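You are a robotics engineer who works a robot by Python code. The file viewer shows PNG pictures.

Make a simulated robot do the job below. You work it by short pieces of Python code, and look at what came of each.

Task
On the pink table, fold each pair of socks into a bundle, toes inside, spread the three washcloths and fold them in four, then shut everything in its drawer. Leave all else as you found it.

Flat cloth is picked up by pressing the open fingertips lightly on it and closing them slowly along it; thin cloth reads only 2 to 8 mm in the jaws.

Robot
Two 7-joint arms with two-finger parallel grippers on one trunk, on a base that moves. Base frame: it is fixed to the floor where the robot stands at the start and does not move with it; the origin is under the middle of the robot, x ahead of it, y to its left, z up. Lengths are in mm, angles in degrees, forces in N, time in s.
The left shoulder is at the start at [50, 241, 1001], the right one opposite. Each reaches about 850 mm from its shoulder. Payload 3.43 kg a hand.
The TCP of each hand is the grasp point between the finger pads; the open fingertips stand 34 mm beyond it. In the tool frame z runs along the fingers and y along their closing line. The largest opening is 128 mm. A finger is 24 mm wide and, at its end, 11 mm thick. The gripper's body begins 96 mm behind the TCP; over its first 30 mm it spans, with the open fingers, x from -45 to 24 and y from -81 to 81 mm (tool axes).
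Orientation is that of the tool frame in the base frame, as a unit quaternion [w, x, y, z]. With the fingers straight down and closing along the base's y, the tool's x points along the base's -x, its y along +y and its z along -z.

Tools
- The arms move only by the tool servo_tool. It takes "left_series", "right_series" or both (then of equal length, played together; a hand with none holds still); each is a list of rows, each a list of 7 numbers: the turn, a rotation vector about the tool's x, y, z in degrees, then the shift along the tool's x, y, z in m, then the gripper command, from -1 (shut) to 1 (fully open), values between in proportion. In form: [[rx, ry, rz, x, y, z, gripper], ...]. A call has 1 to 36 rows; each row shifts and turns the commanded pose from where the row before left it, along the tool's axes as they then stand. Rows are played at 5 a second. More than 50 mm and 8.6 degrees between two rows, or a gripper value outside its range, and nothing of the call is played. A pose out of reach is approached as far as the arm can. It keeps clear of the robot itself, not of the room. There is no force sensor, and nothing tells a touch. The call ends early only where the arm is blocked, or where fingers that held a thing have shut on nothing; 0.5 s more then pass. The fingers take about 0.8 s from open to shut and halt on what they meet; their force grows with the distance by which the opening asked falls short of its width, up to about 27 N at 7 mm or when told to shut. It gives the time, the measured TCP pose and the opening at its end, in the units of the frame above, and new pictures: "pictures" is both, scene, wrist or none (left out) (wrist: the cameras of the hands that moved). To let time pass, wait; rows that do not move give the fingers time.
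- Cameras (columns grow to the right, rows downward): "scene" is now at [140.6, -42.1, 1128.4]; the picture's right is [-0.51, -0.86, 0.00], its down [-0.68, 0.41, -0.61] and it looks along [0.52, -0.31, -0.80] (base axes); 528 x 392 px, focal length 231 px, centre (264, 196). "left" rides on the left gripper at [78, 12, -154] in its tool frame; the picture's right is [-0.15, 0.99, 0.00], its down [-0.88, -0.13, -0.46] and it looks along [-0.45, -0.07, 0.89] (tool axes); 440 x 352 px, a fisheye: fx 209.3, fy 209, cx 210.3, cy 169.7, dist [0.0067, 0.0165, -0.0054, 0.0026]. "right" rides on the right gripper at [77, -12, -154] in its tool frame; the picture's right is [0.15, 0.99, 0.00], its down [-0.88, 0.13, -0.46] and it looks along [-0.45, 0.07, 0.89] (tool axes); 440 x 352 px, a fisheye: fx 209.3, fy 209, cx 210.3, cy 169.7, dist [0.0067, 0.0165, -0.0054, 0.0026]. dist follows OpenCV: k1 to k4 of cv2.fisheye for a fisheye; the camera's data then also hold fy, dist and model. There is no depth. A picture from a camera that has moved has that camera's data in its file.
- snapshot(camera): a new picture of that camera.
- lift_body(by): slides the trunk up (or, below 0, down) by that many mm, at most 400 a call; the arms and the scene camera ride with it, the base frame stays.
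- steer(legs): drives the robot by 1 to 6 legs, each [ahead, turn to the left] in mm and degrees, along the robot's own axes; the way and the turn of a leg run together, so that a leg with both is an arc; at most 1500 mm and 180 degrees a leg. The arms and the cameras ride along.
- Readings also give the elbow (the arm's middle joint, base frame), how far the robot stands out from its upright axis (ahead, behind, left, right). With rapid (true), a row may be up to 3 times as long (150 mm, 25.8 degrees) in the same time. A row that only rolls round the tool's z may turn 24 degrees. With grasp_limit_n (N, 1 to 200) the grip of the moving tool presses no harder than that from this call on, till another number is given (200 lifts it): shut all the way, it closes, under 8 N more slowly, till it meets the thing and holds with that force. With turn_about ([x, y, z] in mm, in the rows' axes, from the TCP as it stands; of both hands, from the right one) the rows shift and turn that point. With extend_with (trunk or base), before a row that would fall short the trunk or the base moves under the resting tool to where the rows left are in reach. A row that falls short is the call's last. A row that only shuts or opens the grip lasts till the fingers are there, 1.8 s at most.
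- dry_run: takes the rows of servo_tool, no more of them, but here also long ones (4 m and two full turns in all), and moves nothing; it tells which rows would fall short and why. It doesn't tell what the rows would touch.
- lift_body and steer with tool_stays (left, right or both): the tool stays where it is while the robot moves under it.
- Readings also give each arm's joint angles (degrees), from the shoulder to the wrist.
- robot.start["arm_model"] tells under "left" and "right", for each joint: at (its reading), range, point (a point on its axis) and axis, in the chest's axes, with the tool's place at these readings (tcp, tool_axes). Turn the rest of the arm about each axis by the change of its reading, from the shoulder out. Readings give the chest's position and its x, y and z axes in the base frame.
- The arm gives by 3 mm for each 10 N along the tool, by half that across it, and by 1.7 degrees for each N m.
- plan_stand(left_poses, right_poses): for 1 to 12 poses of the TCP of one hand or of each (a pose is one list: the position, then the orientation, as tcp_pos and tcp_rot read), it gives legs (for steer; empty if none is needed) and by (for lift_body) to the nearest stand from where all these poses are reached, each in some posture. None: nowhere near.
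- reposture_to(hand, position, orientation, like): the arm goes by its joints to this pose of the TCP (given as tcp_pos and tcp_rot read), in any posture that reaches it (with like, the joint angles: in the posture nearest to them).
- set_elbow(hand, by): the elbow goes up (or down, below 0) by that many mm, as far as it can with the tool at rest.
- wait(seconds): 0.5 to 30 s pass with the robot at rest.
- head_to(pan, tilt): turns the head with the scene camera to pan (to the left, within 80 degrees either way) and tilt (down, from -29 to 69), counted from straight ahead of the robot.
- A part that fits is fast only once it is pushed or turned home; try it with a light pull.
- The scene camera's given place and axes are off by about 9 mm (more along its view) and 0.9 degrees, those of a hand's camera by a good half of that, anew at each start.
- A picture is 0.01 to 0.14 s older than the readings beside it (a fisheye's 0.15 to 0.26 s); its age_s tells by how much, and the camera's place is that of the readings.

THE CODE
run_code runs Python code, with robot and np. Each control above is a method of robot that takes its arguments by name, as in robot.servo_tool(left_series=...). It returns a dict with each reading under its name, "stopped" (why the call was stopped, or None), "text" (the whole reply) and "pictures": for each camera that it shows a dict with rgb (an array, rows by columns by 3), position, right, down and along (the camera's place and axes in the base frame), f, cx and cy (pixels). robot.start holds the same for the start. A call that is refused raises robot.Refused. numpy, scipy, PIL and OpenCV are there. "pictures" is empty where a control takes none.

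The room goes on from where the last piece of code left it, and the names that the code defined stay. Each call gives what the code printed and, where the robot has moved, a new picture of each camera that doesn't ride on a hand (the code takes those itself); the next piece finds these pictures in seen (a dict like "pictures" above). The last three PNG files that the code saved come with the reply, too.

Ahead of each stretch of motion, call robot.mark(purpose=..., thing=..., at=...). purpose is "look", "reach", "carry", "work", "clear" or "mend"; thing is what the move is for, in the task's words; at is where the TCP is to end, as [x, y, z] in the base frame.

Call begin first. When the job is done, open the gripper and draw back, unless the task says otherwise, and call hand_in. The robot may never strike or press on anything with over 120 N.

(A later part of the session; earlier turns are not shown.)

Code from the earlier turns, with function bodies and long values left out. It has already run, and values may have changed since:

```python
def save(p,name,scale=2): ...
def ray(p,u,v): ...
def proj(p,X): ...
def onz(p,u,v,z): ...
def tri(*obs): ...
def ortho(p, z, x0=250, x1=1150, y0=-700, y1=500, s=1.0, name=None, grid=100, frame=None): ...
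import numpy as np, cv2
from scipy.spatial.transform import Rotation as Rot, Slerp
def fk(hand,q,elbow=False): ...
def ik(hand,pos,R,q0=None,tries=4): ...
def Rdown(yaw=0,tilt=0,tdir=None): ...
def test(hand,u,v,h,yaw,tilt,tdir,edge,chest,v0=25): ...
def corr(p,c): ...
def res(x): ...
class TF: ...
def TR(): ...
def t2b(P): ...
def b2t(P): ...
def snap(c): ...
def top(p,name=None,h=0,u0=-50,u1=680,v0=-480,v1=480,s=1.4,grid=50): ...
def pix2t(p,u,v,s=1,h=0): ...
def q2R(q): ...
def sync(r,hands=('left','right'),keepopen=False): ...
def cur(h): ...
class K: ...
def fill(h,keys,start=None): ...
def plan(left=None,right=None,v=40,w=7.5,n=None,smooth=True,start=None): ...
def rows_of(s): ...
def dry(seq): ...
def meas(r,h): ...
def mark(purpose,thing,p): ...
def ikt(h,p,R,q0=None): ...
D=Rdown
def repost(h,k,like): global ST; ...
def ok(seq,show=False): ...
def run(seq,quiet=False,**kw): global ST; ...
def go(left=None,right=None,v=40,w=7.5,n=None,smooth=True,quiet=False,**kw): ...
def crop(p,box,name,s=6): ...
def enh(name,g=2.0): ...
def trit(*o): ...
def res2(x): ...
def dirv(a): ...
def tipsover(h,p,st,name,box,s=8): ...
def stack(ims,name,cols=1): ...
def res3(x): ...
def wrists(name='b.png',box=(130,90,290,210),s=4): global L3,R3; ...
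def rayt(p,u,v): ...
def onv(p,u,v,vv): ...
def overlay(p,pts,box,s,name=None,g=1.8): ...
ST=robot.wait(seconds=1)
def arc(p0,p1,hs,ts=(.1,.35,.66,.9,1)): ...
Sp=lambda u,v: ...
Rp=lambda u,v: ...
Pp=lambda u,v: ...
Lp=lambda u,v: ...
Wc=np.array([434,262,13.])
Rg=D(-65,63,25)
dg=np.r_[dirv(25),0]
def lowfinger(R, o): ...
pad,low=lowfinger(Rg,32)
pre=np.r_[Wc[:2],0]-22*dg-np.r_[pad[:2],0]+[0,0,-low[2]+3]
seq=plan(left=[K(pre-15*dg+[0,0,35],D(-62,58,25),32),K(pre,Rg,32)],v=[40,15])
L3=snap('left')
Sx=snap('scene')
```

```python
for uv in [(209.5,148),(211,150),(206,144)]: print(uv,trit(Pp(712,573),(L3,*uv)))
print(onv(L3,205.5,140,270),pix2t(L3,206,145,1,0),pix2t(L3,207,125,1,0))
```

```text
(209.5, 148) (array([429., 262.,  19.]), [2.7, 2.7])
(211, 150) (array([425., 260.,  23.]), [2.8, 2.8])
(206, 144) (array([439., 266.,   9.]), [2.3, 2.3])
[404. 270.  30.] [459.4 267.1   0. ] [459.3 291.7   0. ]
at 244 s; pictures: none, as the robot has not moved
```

```python
g=pre+46*dg+[0,0,-2.3]
go(left=[K(pre+10*dg+[0,0,-2.3]),K(g)],v=10)
L3=snap('left');A=overlay(L3,[],(160,90,280,200),7)
g2=g+pad*0.55+[0,0,2]
go(left=[K(g2,o=0),K(g2+[0,0,.4],o=0)],n=[5,2],smooth=False)
L3=snap('left');stack([A,overlay(L3,[],(160,90,280,200),7)],'a.png',2)
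```

```text
left t 245.4 tip [462.6 274.2  25.7] err [ 0.3 -1.   0.9] rot err 0.4 open 32.2 q [87, 25, -124, 88, 20, -73, 32]
left t 246.8 tip [458.9 273.1  19.7] err [ 0.2 -0.4  0.4] rot err 0.4 open 4.0 q [86, 25, -124, 88, 19, -74, 33]
at 247 s; pictures: scene, a.png
```

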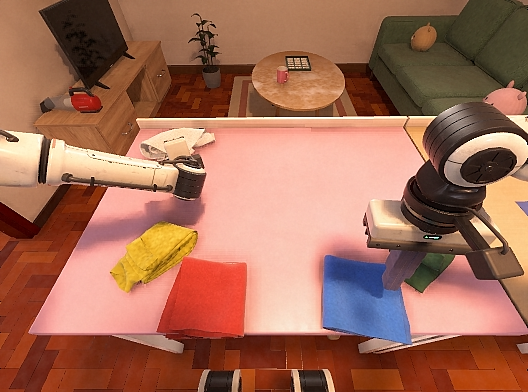

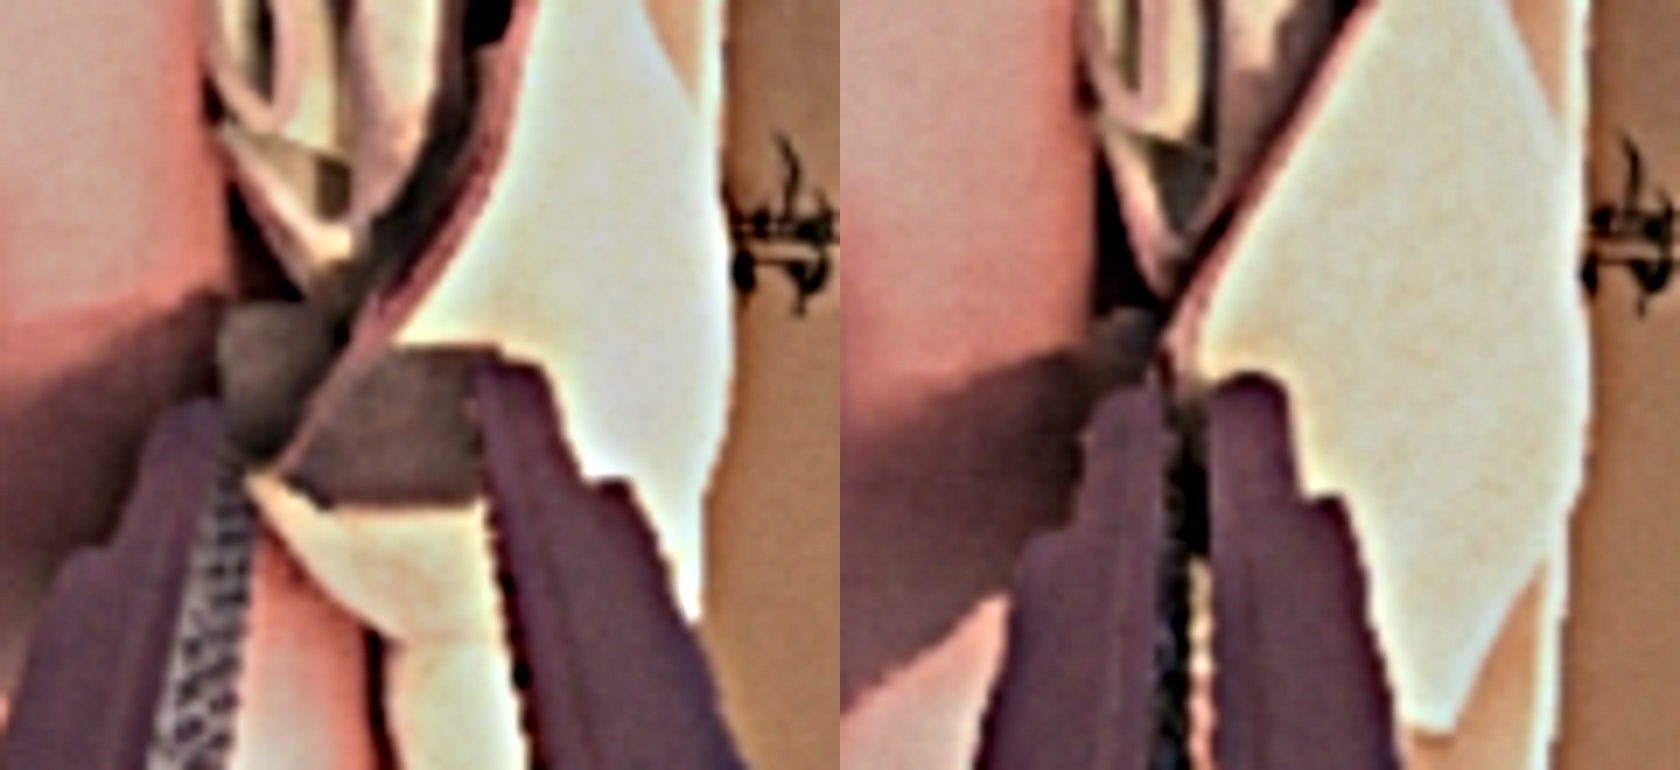

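```python
mark('work','spread the white washcloth',[330,130,400])
go(left=[K([462,275,80],D(-65,52,25)),K([430,230,250],D(-76,40,12)),K([330,130,400],D(-90,30,0))],
   right=[K([110,-190,110],D(0,10,150),30),K([220,-170,180],D(50,40,90),40),K([310,-90,200],D(90,70),44)],v=[22,36,30],w=8)
ST=robot.wait(seconds=2)
L3=snap('left');Sx=snap('scene');R3=snap('right')
crop(Sx,(120,0,400,230),'a.png',4);enh('a.png',1.6);crop(R3,(90,40,330,240),'b.png',4);enh('b.png',1.6);crop(L3,(90,40,330,240),'c.png',3)
```

```text
left t 251.9 tip [329.2 128.5 400.2] err [-0.8 -1.5  0.2] rot err 0.1 open 3.7 q [130, 25, -93, 85, 99, -92, -31]
right t 251.9 tip [309.5 -88.7 199.9] err [-0.5  1.3 -0.1] rot err 0.4 open 45.0 q [67, 51, -65, 79, 142, -69, -78]
at 254 s; pictures: scene, a.png, b.png, c.png
```

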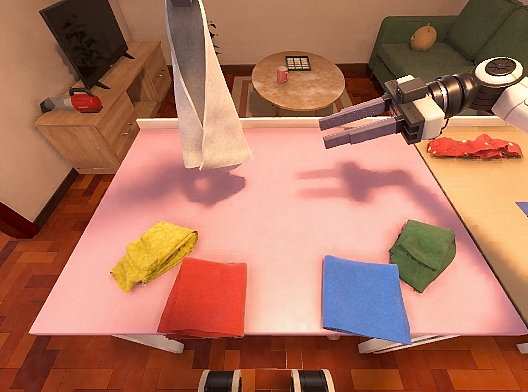

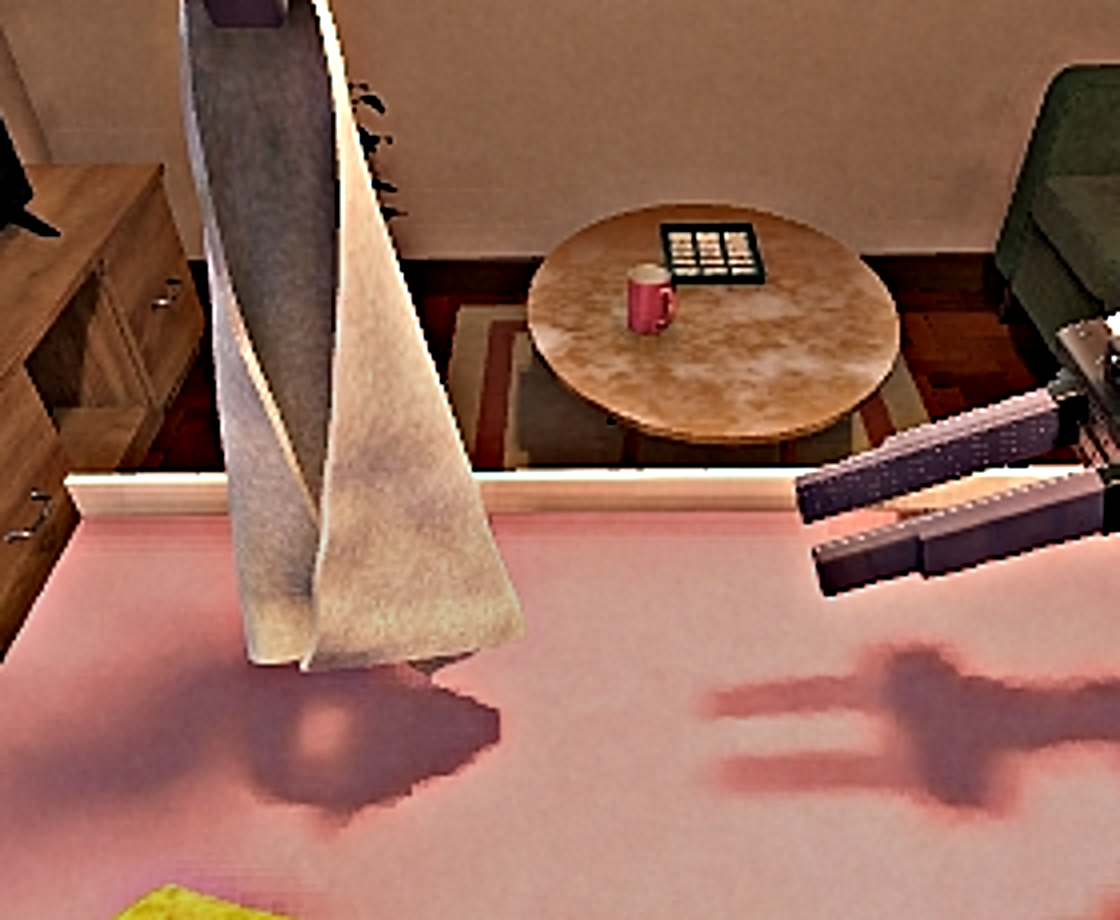

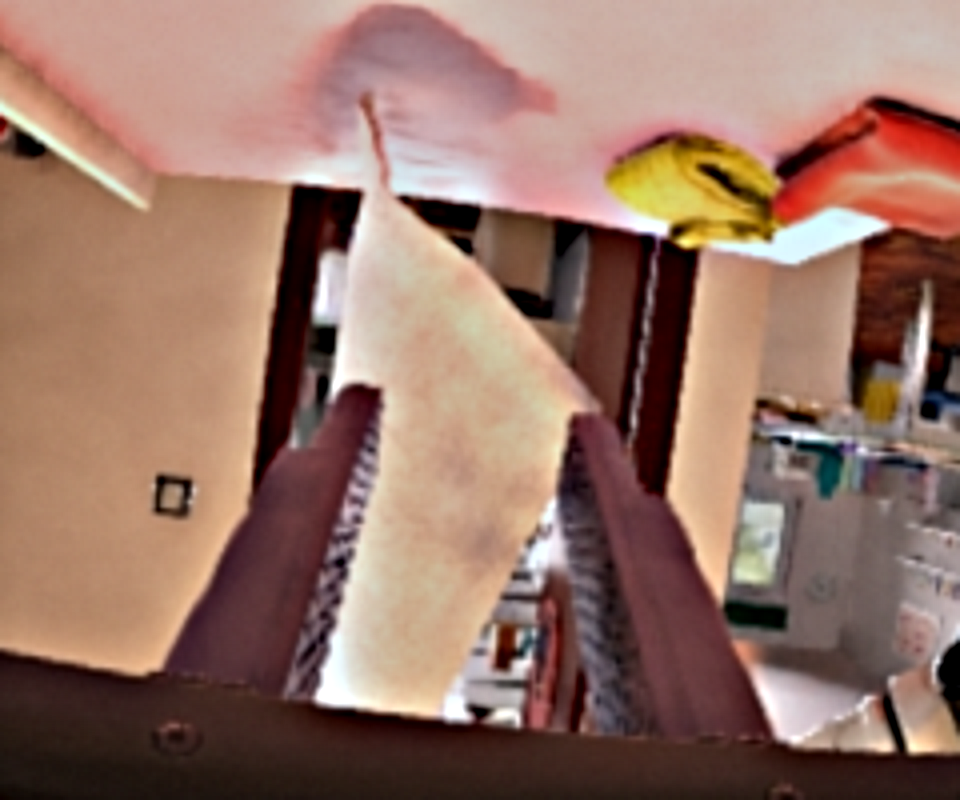

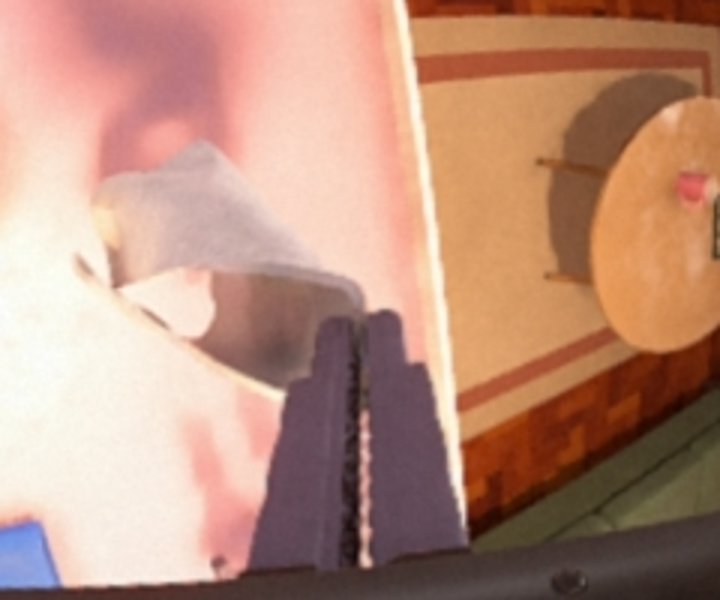

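```python
print('corner',trit((Sx,120+304/4,668/4),(L3,90+78/3,40+256/3),(R3,90+598/4,40+408/4)))
print('corner s+l',trit((Sx,120+304/4,668/4),(L3,90+78/3,40+256/3)))
print('fold',trit((Sx,120+523/4,632/4),(R3,90+385/4,40+192/4)))
print('D',trit((Sx,120+428/4,672/4),(R3,90+368/4,40+93/4)))
print('other hem',trit((Sx,120+318/4,520/4),(L3,90+113/3,40+289/3)))
stack([crop(L3,(100,80,220,190),'a.png',7),crop(Sx,(160,90,280,200),'a.png',7)],'a.png',2);enh('a.png',2.5)
```

```text
corner (array([246., 149., 177.]), [3.2, 14.8, 12.7])
corner s+l (array([259., 152., 163.]), [4.4, 4.4])
fold (array([352.,  58., 100.]), [2.4, 2.4])
D (array([379., 125.,  33.]), [2.7, 2.7])
other hem (array([271., 135., 235.]), [0.7, 0.7])
at 254 s; pictures: a.png
```

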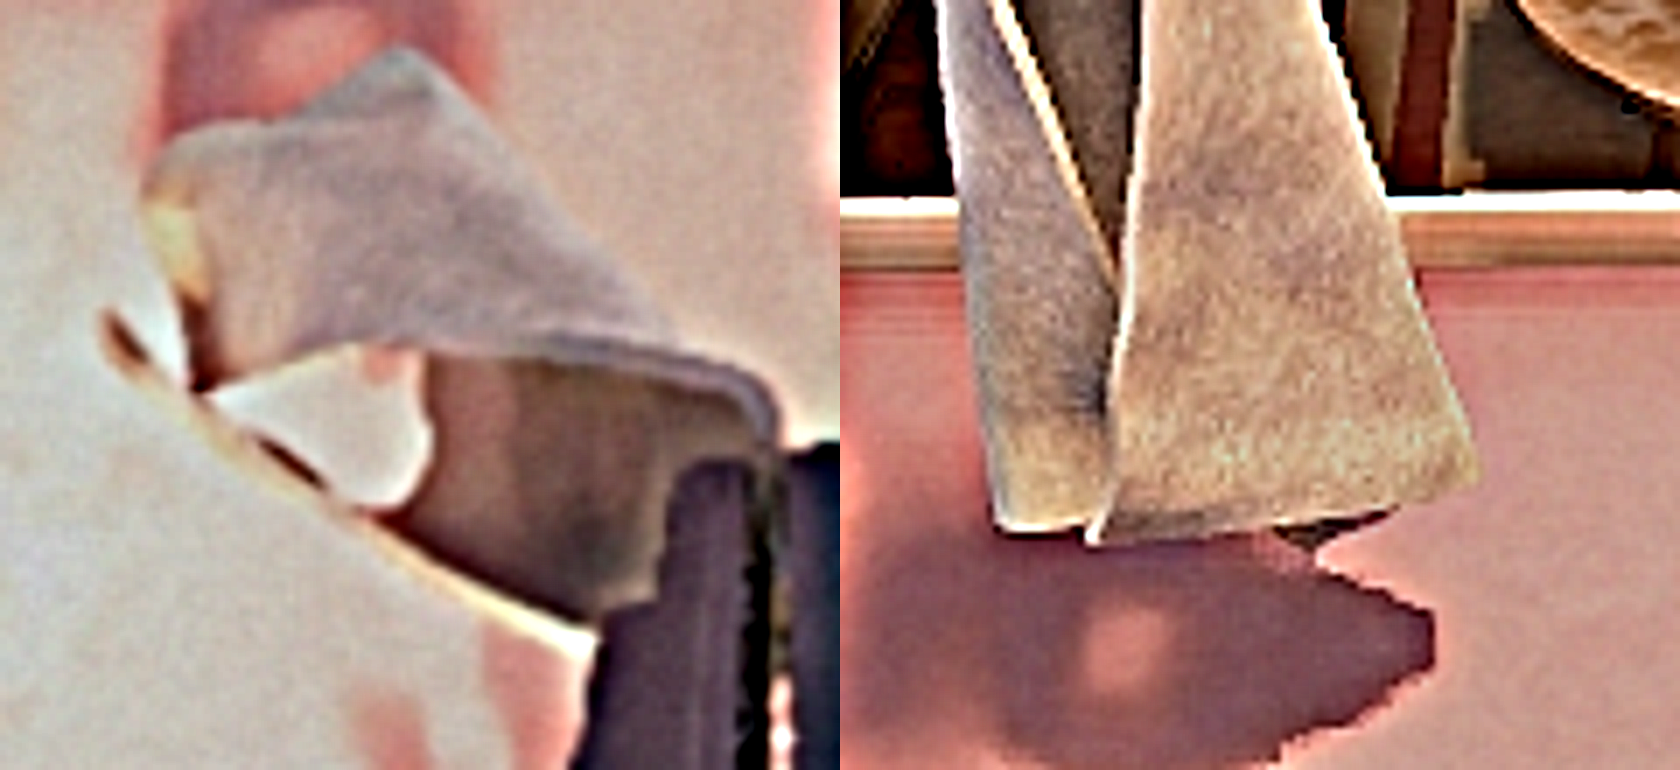

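```python
sync(ST,keepopen=True)
mark('reach','second corner of the white washcloth',[320,105,190])
seq=plan(left=[K([325,160,400],D(-42,28,40)),K([315,190,400],D(5,27,78))],right=[K([285,-50,203],D(72,76),44),K([262,20,205],D(56,80),44)],w=6)
print(ok(seq,True),ikt('left',[315,190,400],D(5,27,78)),ikt('right',[262,20,205],D(56,80)))
```

```text
dry 16 rows: every row is in reach
True (0.0, [136, -1, -124, 47, 118, -112, 36]) (0.0, [15, 32, -24, 129, 58, -44, -12])
at 255 s; pictures: scene
```

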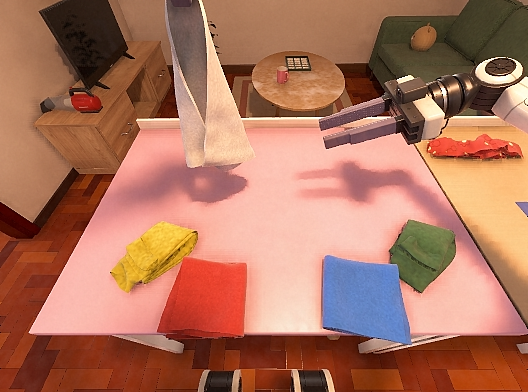

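```python
run(seq); ST=robot.wait(seconds=3); print(b2t(ST['right_elbow']).round())
L3=snap('left');Sx=snap('scene');R3=snap('right')
stack([crop(R3,(130,60,310,220),'a.png',5),crop(Sx,(110,40,290,200),'a.png',5)],'a.png',2);enh('a.png',2);crop(L3,(70,50,290,210),'c.png',4);enh('c.png',2)
```

```text
left t 261.6 tip [315.5 190.9 400.1] err [0.5 0.9 0.1] rot err 0.6 open 3.7 q [134, 1, -118, 48, 112, -114, 38]
right t 261.6 tip [262.2  19.7 204.6] err [ 0.2 -0.3 -0.4] rot err 0.4 open 45.0 q [102, 54, -126, 130, 136, 25, -51]
[  30. -458.  383.]
at 265 s; pictures: scene, a.png, c.png
```

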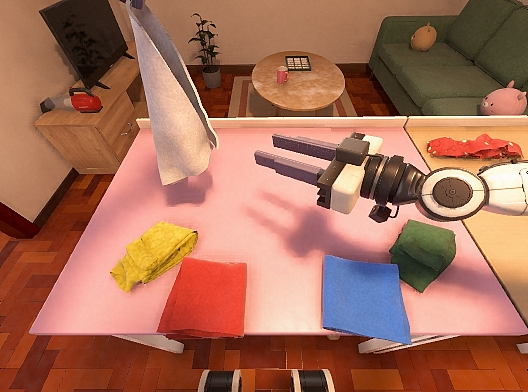

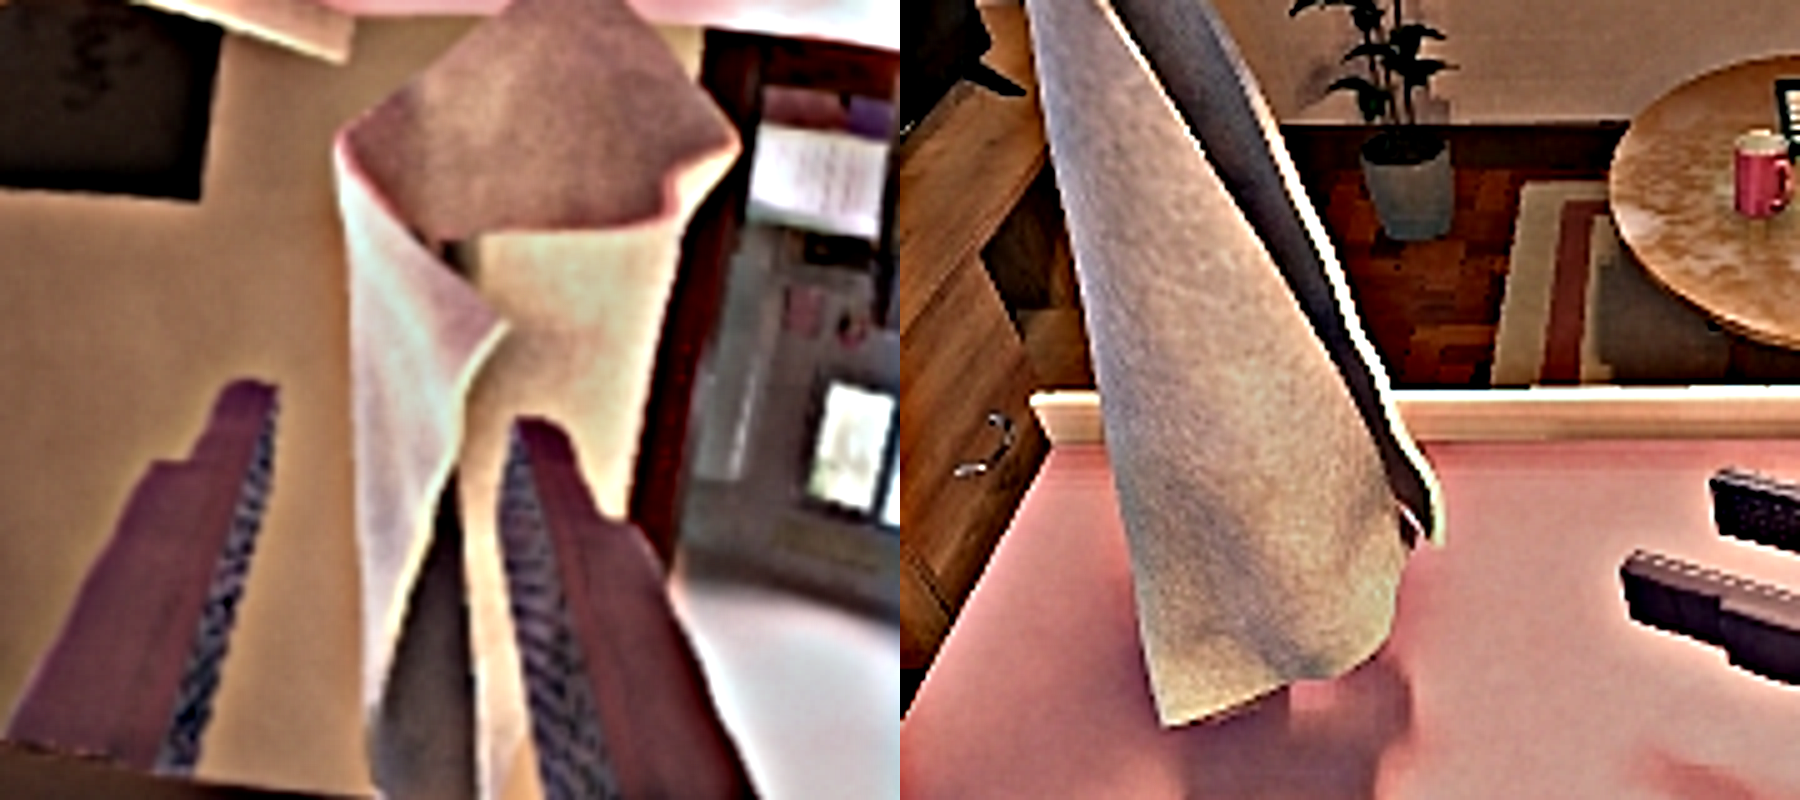

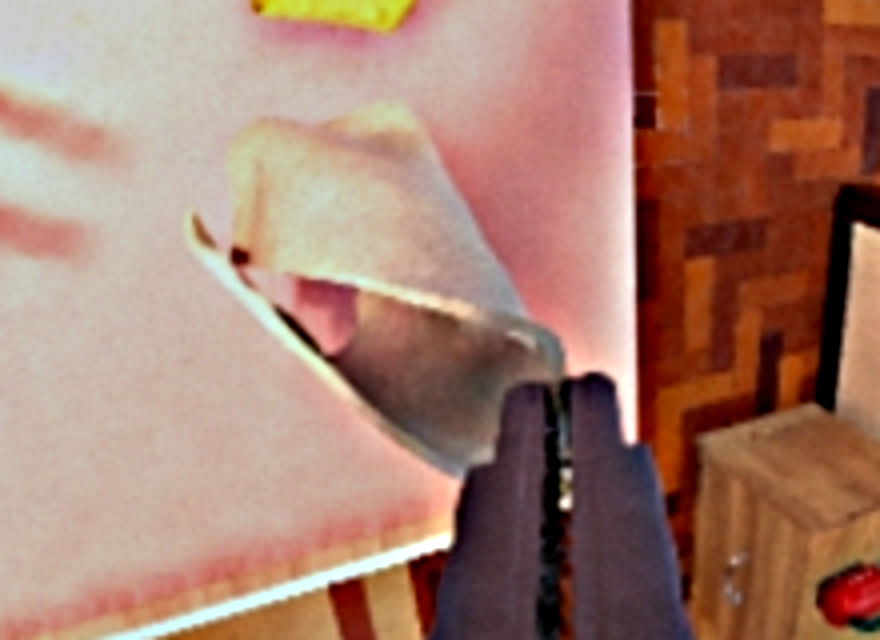

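```python
Rp=lambda u,v:(R3,130+u/5,60+v/5); Sp=lambda u,v:(Sx,110+(u-900)/5,40+v/5); Lp=lambda u,v:(L3,70+u/4,50+v/4)
print('corner',trit(Rp(512,322),Sp(1440,545),Lp(190,212)),trit(Rp(512,322),Sp(1440,545)))
print('other corner',trit(Rp(440,240),Lp(240,262)),trit(Rp(440,240),Sp(1410,548)))
print('fold',trit(Rp(338,140),Lp(330,355)))
print('hem up',trit(Rp(465,385),Sp(1432,475)),trit(Rp(455,470),Sp(1385,390)))
```

```text
corner (array([288., 115., 180.]), [1.0, 1.4, 1.4]) (array([287., 114., 180.]), [0.1, 0.1])
other corner (array([324., 135., 159.]), [1.5, 1.5]) (array([320., 133., 156.]), [5.2, 5.2])
fold (array([399., 176., 125.]), [2.5, 2.5])
hem up (array([300., 115., 202.]), [1.1, 1.1]) (array([307., 129., 232.]), [2.7, 2.7])
at 265 s; pictures: none, as the robot has not moved
```

```python
sync(ST,keepopen=True)
Cc=np.array([287.5,114.5,180.]); Rg=D(36,84); a=Rg[:,2]; n=np.r_[dirv(126),0]
pre=Cc-11*n+[0,0,9]-28*a
go(right=[K(pre,Rg,40)],v=22,w=5)
R3=snap('right');L3=snap('left')
stack([overlay(R3,[Cc,Cc+9*n+[0,0,7]+26*a],(150,90,290,220),6),overlay(L3,[Cc],(70,50,210,180),6)],'a.png',2)
```

```text
right t 266.6 tip [271.2  89.7 192. ] err [-0.2  0.4  0. ] rot err 0.3 open 39.1 q [93, 23, -123, 129, 159, 73, -64]
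at 267 s; pictures: scene, a.png
```

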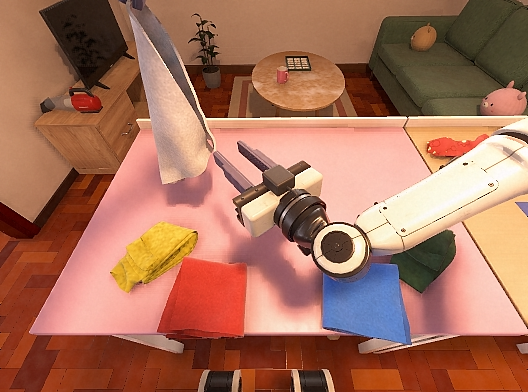

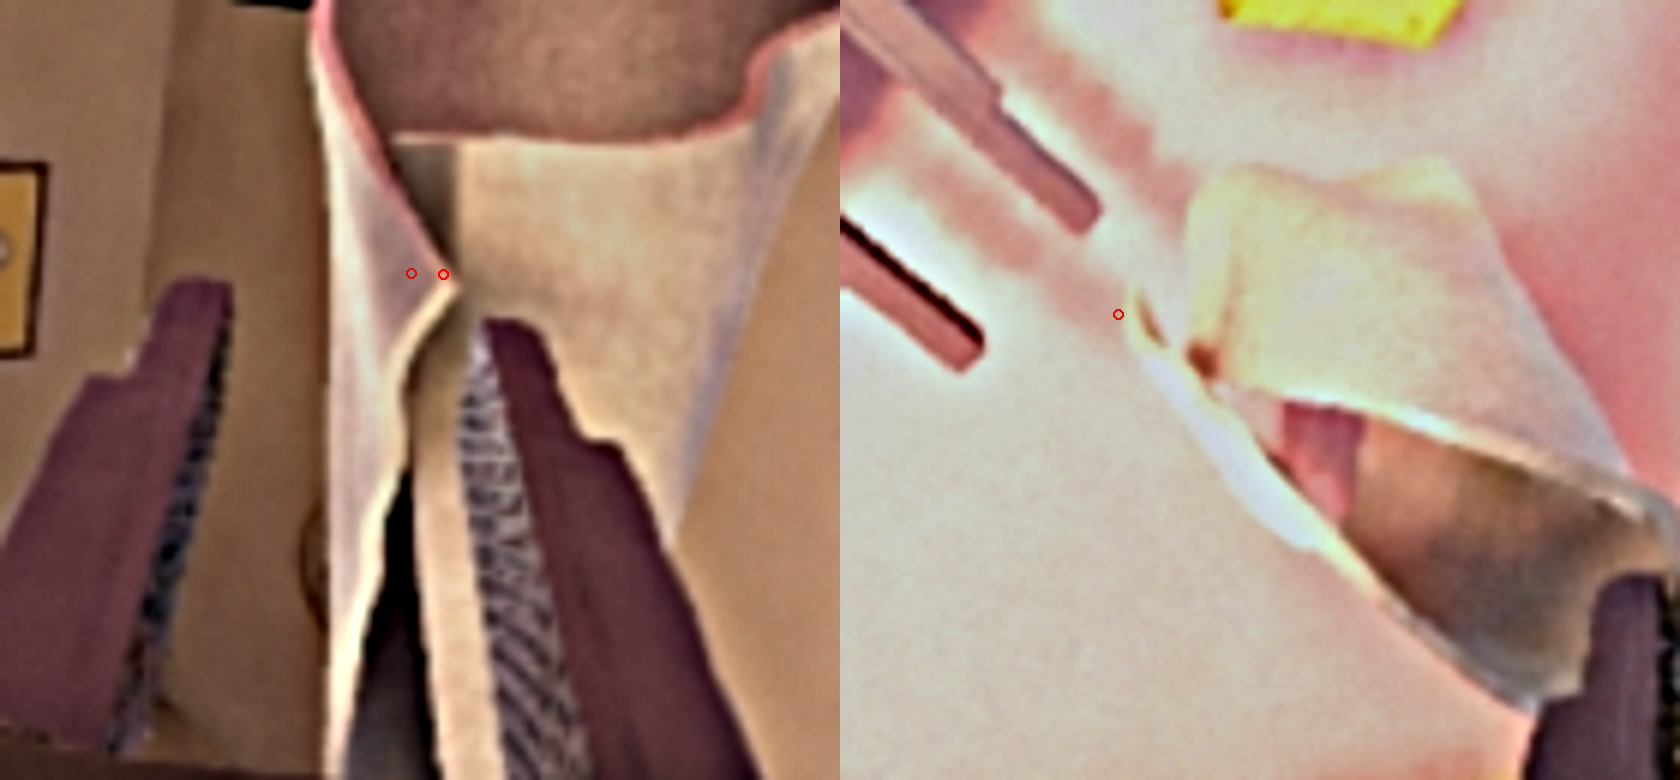

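```python
ims=[]
for k in range(6):
    ST=robot.wait(seconds=0.55+0.13*(k%3))
    R3=snap('right'); ims.append(overlay(R3,[Cc],(195,115,255,165),6))
stack(ims,'a.png',3)
```

```text
at 271 s; pictures: scene, a.png
```

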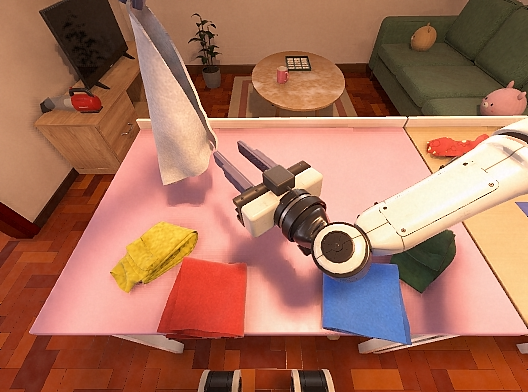

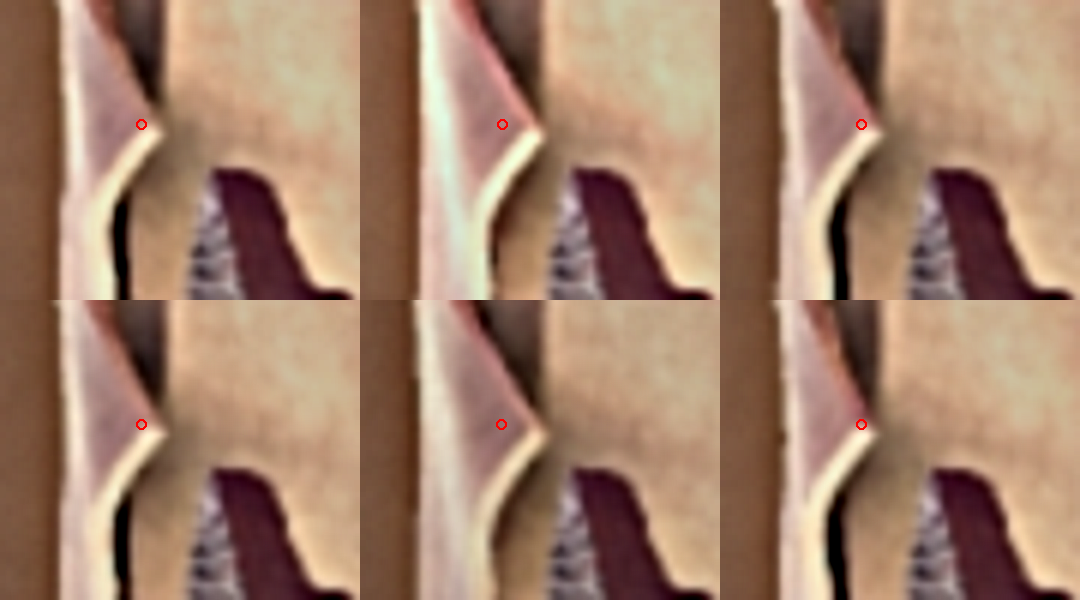

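```python
up=np.array([0,0,9.])
go(right=[K(Cc-7*n+up-12*a),K(Cc-7*n+up+5*a),K(Cc-11*n+up+24*a)],v=10)
R3=snap('right');A=overlay(R3,[],(150,90,290,220),6)
g=Cc-2*n+up+25*a
go(right=[K(g,o=0),K(g+[0,0,.4],o=0)],n=[5,2],smooth=False)
R3=snap('right');L3=snap('left')
stack([A,overlay(R3,[],(150,90,290,220),6)],'a.png',2);overlay(L3,[],(70,50,210,180),5,'b.png')
```

```text
right t 273.1 tip [313.3 119.7 186.4] err [ 0.   0.1 -0.1] rot err 0.3 open 39.1 q [92, 19, -120, 118, 161, 66, -63]
right t 275.0 tip [308.8 127.8 186.5] err [ 0.1  0.3 -0.3] rot err 0.3 open 3.1 q [92, 18, -120, 118, 162, 67, -64]
at 275 s; pictures: scene, a.png, b.png
```

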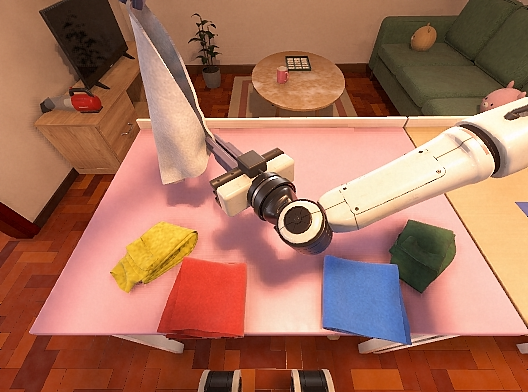

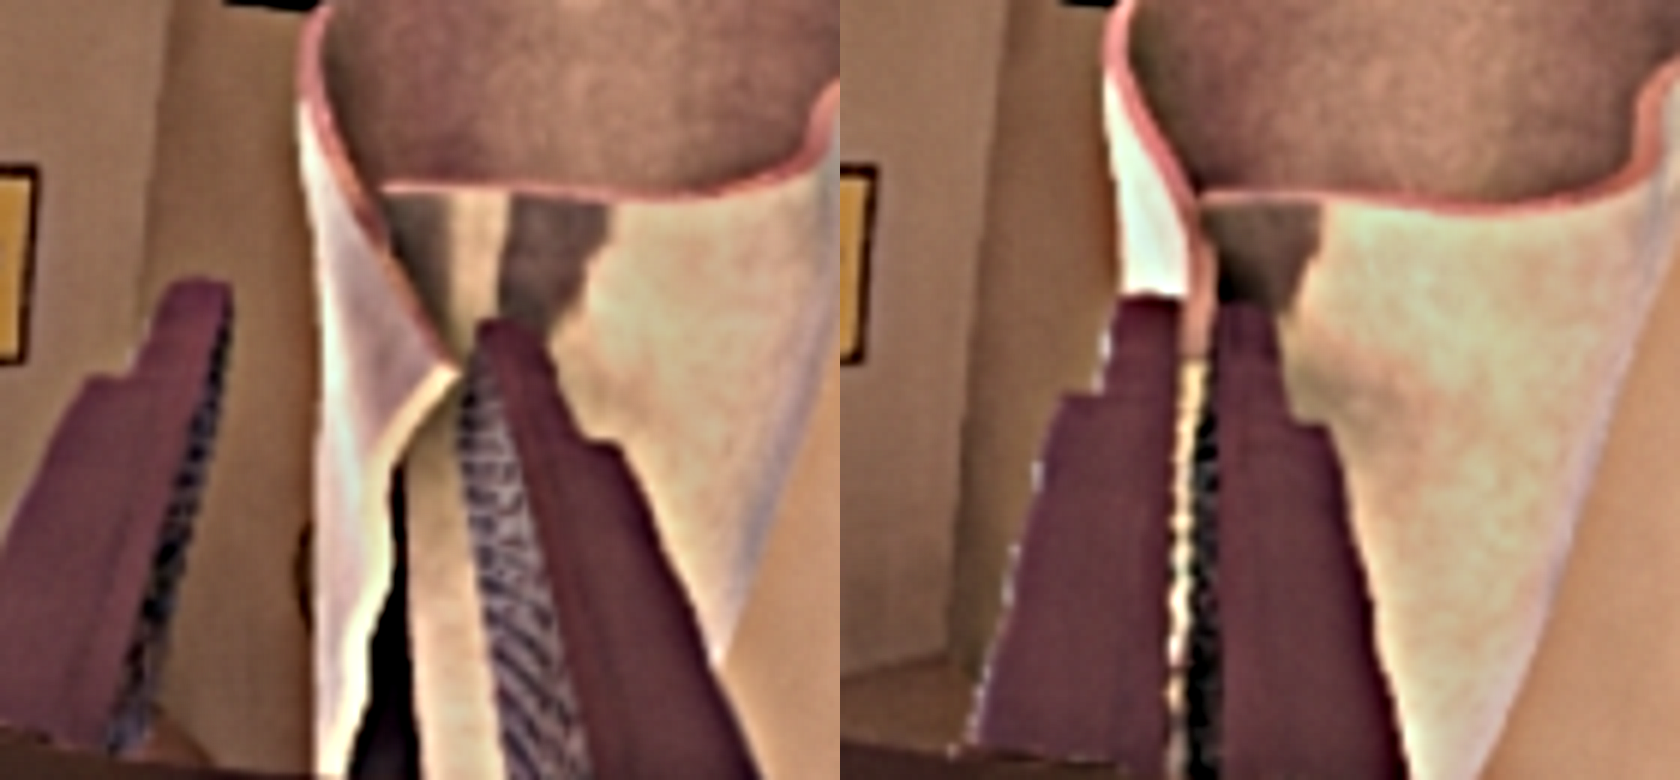

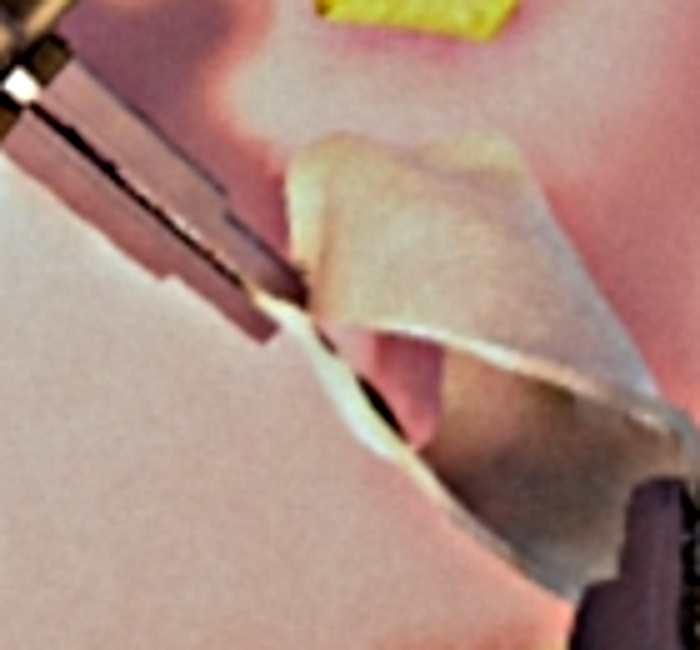

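```python
def lean(yaw,inplane,fwd):  # lean sideways (+ toward +v), then forward (toward +u)
    return Rot.from_euler('y',-fwd,degrees=True).as_matrix()@Rot.from_euler('x',inplane,degrees=True).as_matrix()@D(yaw)
print(lean(90,22,30)[:,2].round(2))
mark('work','spread the white washcloth',[470,27,295])
seq=plan(left=[K([355,175,375],D(-30,26,30)),K([415,158,335],lean(-70,-15,32)),K([470,147,295],lean(-90,-30,36))],
         right=[K([335,70,205],D(58,72)),K([400,-25,245],D(80,50,62)),K([470,-93,295],lean(90,22,36))],v=22,w=6)
print([round(float(np.linalg.norm(a.p-b.p))) for a,b in zip(seq['left'],seq['right'])])
if ok(seq,True):
    run(seq); ST=robot.wait(seconds=1)
    Sx=snap('scene');crop(Sx,(140,0,400,220),'a.png',4);wrists(box=(40,20,400,260),s=2)
```

```text
[ 0.46  0.37 -0.8 ]
[223, 220, 216, 213, 210, 206, 203, 201, 199, 197, 196, 197, 197, 199, 202, 204, 208, 212, 217, 224, 231, 240]
dry 21 rows: every row is in reach
left t 279.8 tip [469.8 146.5 294.5] err [-0.2 -0.5 -0.5] rot err 0.3 open 3.7 q [108, 37, -96, 72, 110, -54, -67]
right t 279.8 tip [470.1 -92.1 295. ] err [0.1 0.9 0. ] rot err 0.3 open 3.1 q [125, 29, -122, 75, 121, -45, -61]
at 282 s; pictures: scene, a.png, b.png
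```

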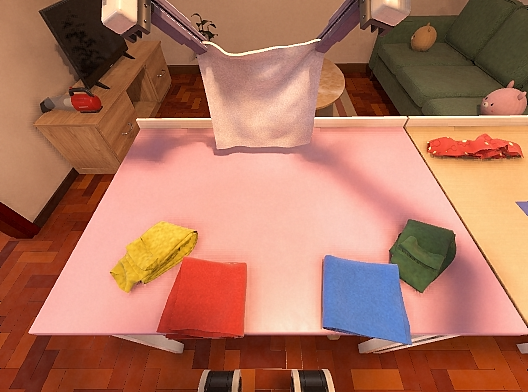

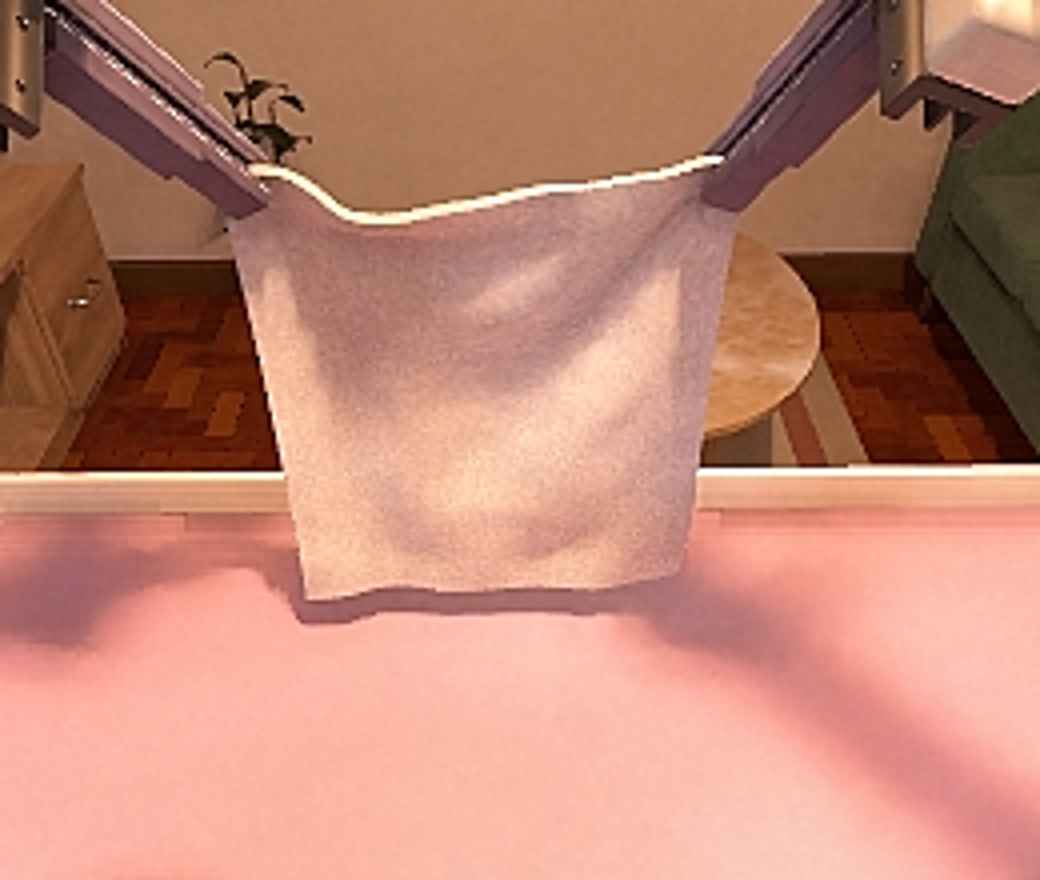

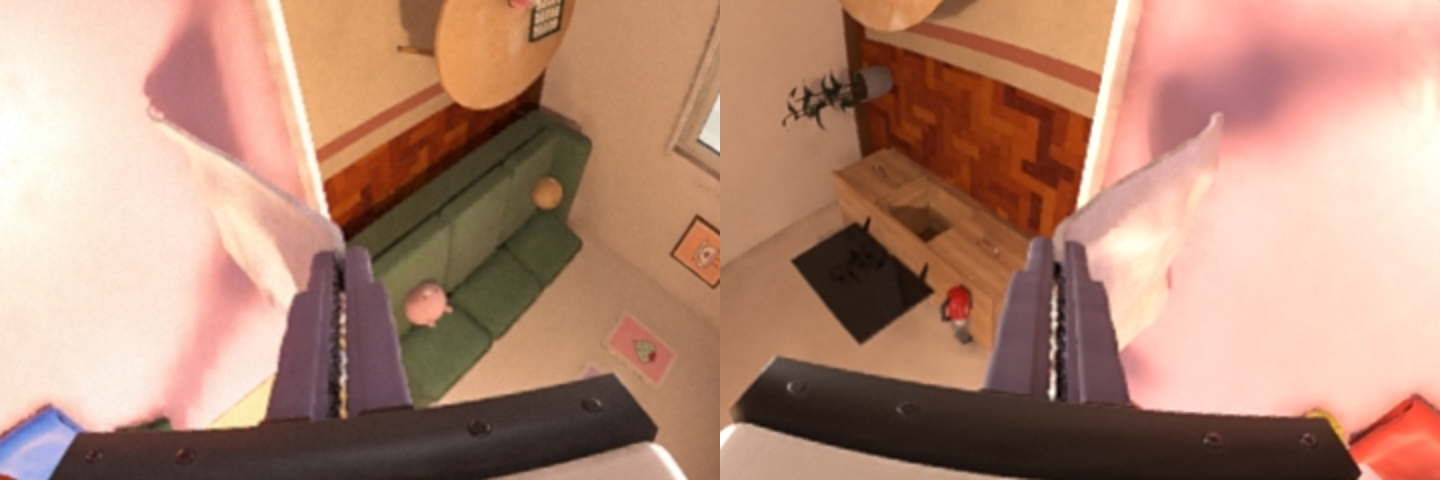

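```python
mark('work','spread the white washcloth',[190,19,15])
go(left=[K([462,143,255]),K([375,143,165],lean(-90,-30,33)),K([275,143,72],lean(-90,-28,29)),K([188,143,15],lean(-90,-26,25))],
   right=[K([462,-105,255]),K([375,-105,165],lean(90,22,33)),K([275,-105,72],lean(90,22,29)),K([188,-105,15],lean(90,20,25))],v=[22,30,30,22])
save(snap('scene'),'c.png',2)
mark('clear','white washcloth',[190,19,70])
go(left=[K([186,143,21],o=24),K([200,150,75],lean(-90,-20,18),o=32)],right=[K([186,-105,21],o=24),K([200,-112,75],lean(90,14,18),o=32)],n=[3,3],smooth=False,quiet=True)
Sx=snap('scene');top(Sx,'a.png',h=4,u0=80,u1=540,v0=-260,v1=300,s=2)
```

```text
left t 285.4 tip [187.4 144.5  15.2] err [-0.6  1.5  0.2] rot err 0.4 open 3.4 q [88, 62, -115, 133, 49, -41, -9]
right t 285.4 tip [ 188.5 -104.6   14.5] err [ 0.5  0.4 -0.5] rot err 0.3 open 3.1 q [99, 56, -126, 135, 44, -45, 4]
at 287 s; pictures: scene, c.png, a.png
```

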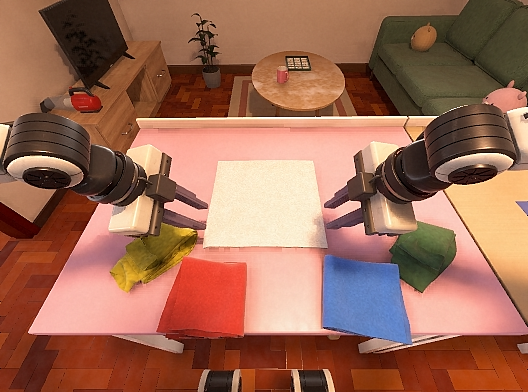

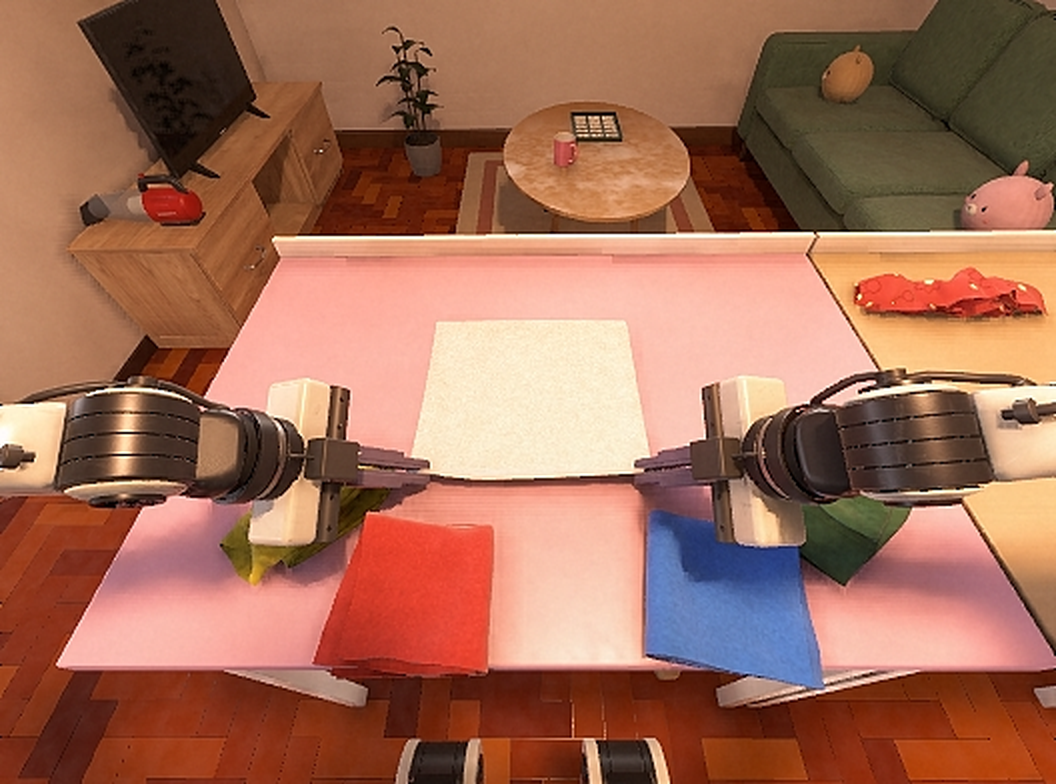

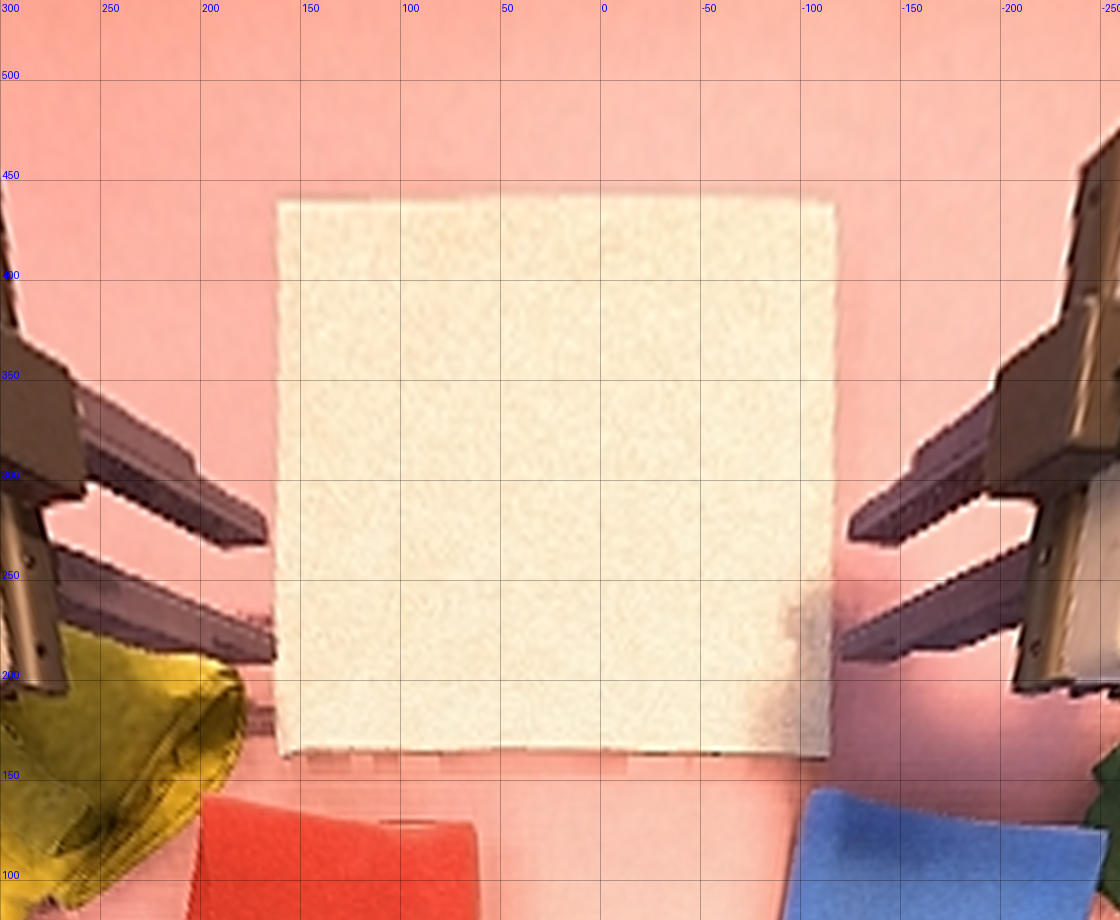

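```python
sync(ST,keepopen=True)
FLc=np.array([439.,161]);FRc=np.array([438.,-117]); a=FLc+[-29,-14]; b=FRc+[-29,14]
mark('reach','far corners of the white washcloth',[410,22,5])
go(left=[K([*a,40],D(-90),34)],right=[K([*b,40],D(90),34)])
R3=snap('right');L3=snap('left')
stack([top(L3,None,h=4,u0=370,u1=470,v0=100,v1=200,s=5,grid=20),top(R3,None,h=4,u0=370,u1=470,v0=-160,v1=-60,s=5,grid=20)],'a.png',2);enh('a.png',2)
```

```text
left t 289.4 tip [409.8 147.   40.2] err [-0.2 -0.   0.2] rot err 0.2 open 35.0 q [91, 6, -107, 36, 104, -81, -61]
right t 289.4 tip [ 408.  -101.6   39.5] err [-1.   1.4 -0.5] rot err 0.3 open 35.0 q [94, 6, -114, 39, 111, -78, -60]
at 289 s; pictures: scene, a.png
```

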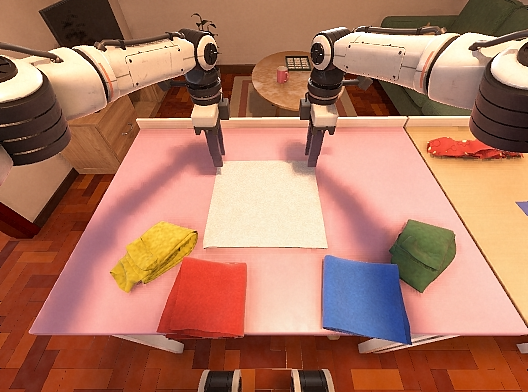

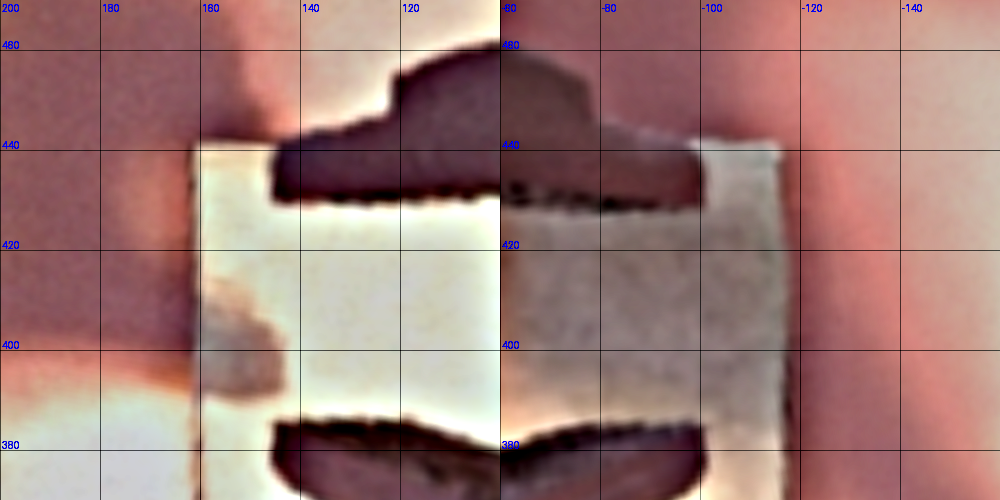

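```python
a=np.array([411.,147]); b=np.array([411.,-103.5]); dd=np.array([-1.,0])
go(left=[K([*a,16]),K([*a,3.0])],right=[K([*b,16]),K([*b,3.0])],n=[1,2])
go(left=[K([*(a+13*dd),3],o=0),K([*(a+13*dd),3.4],o=0)],right=[K([*(b+13*dd),3],o=0),K([*(b+13*dd),3.4],o=0)],n=[7,2],smooth=False)
wrists()
```

```text
left t 291.0 tip [411.1 146.6   5.1] err [ 0.1 -0.4  2.1] rot err 0.4 open 24.2 q [87, 4, -107, 34, 103, -78, -62]
right t 291.0 tip [ 410.5 -102.9    5.4] err [-0.5  0.6  2.4] rot err 0.2 open 33.8 q [89, 5, -114, 36, 109, -76, -62]
left t 293.1 tip [398.3 146.3   5.1] err [ 0.3 -0.7  1.7] rot err 0.1 open 4.3 q [88, 8, -107, 42, 102, -77, -57]
right t 293.1 tip [ 398.4 -102.9    5.6] err [0.4 0.6 2.2] rot err 0.5 open 5.6 q [91, 9, -114, 44, 108, -74, -57]
at 293 s; pictures: scene, b.png
```

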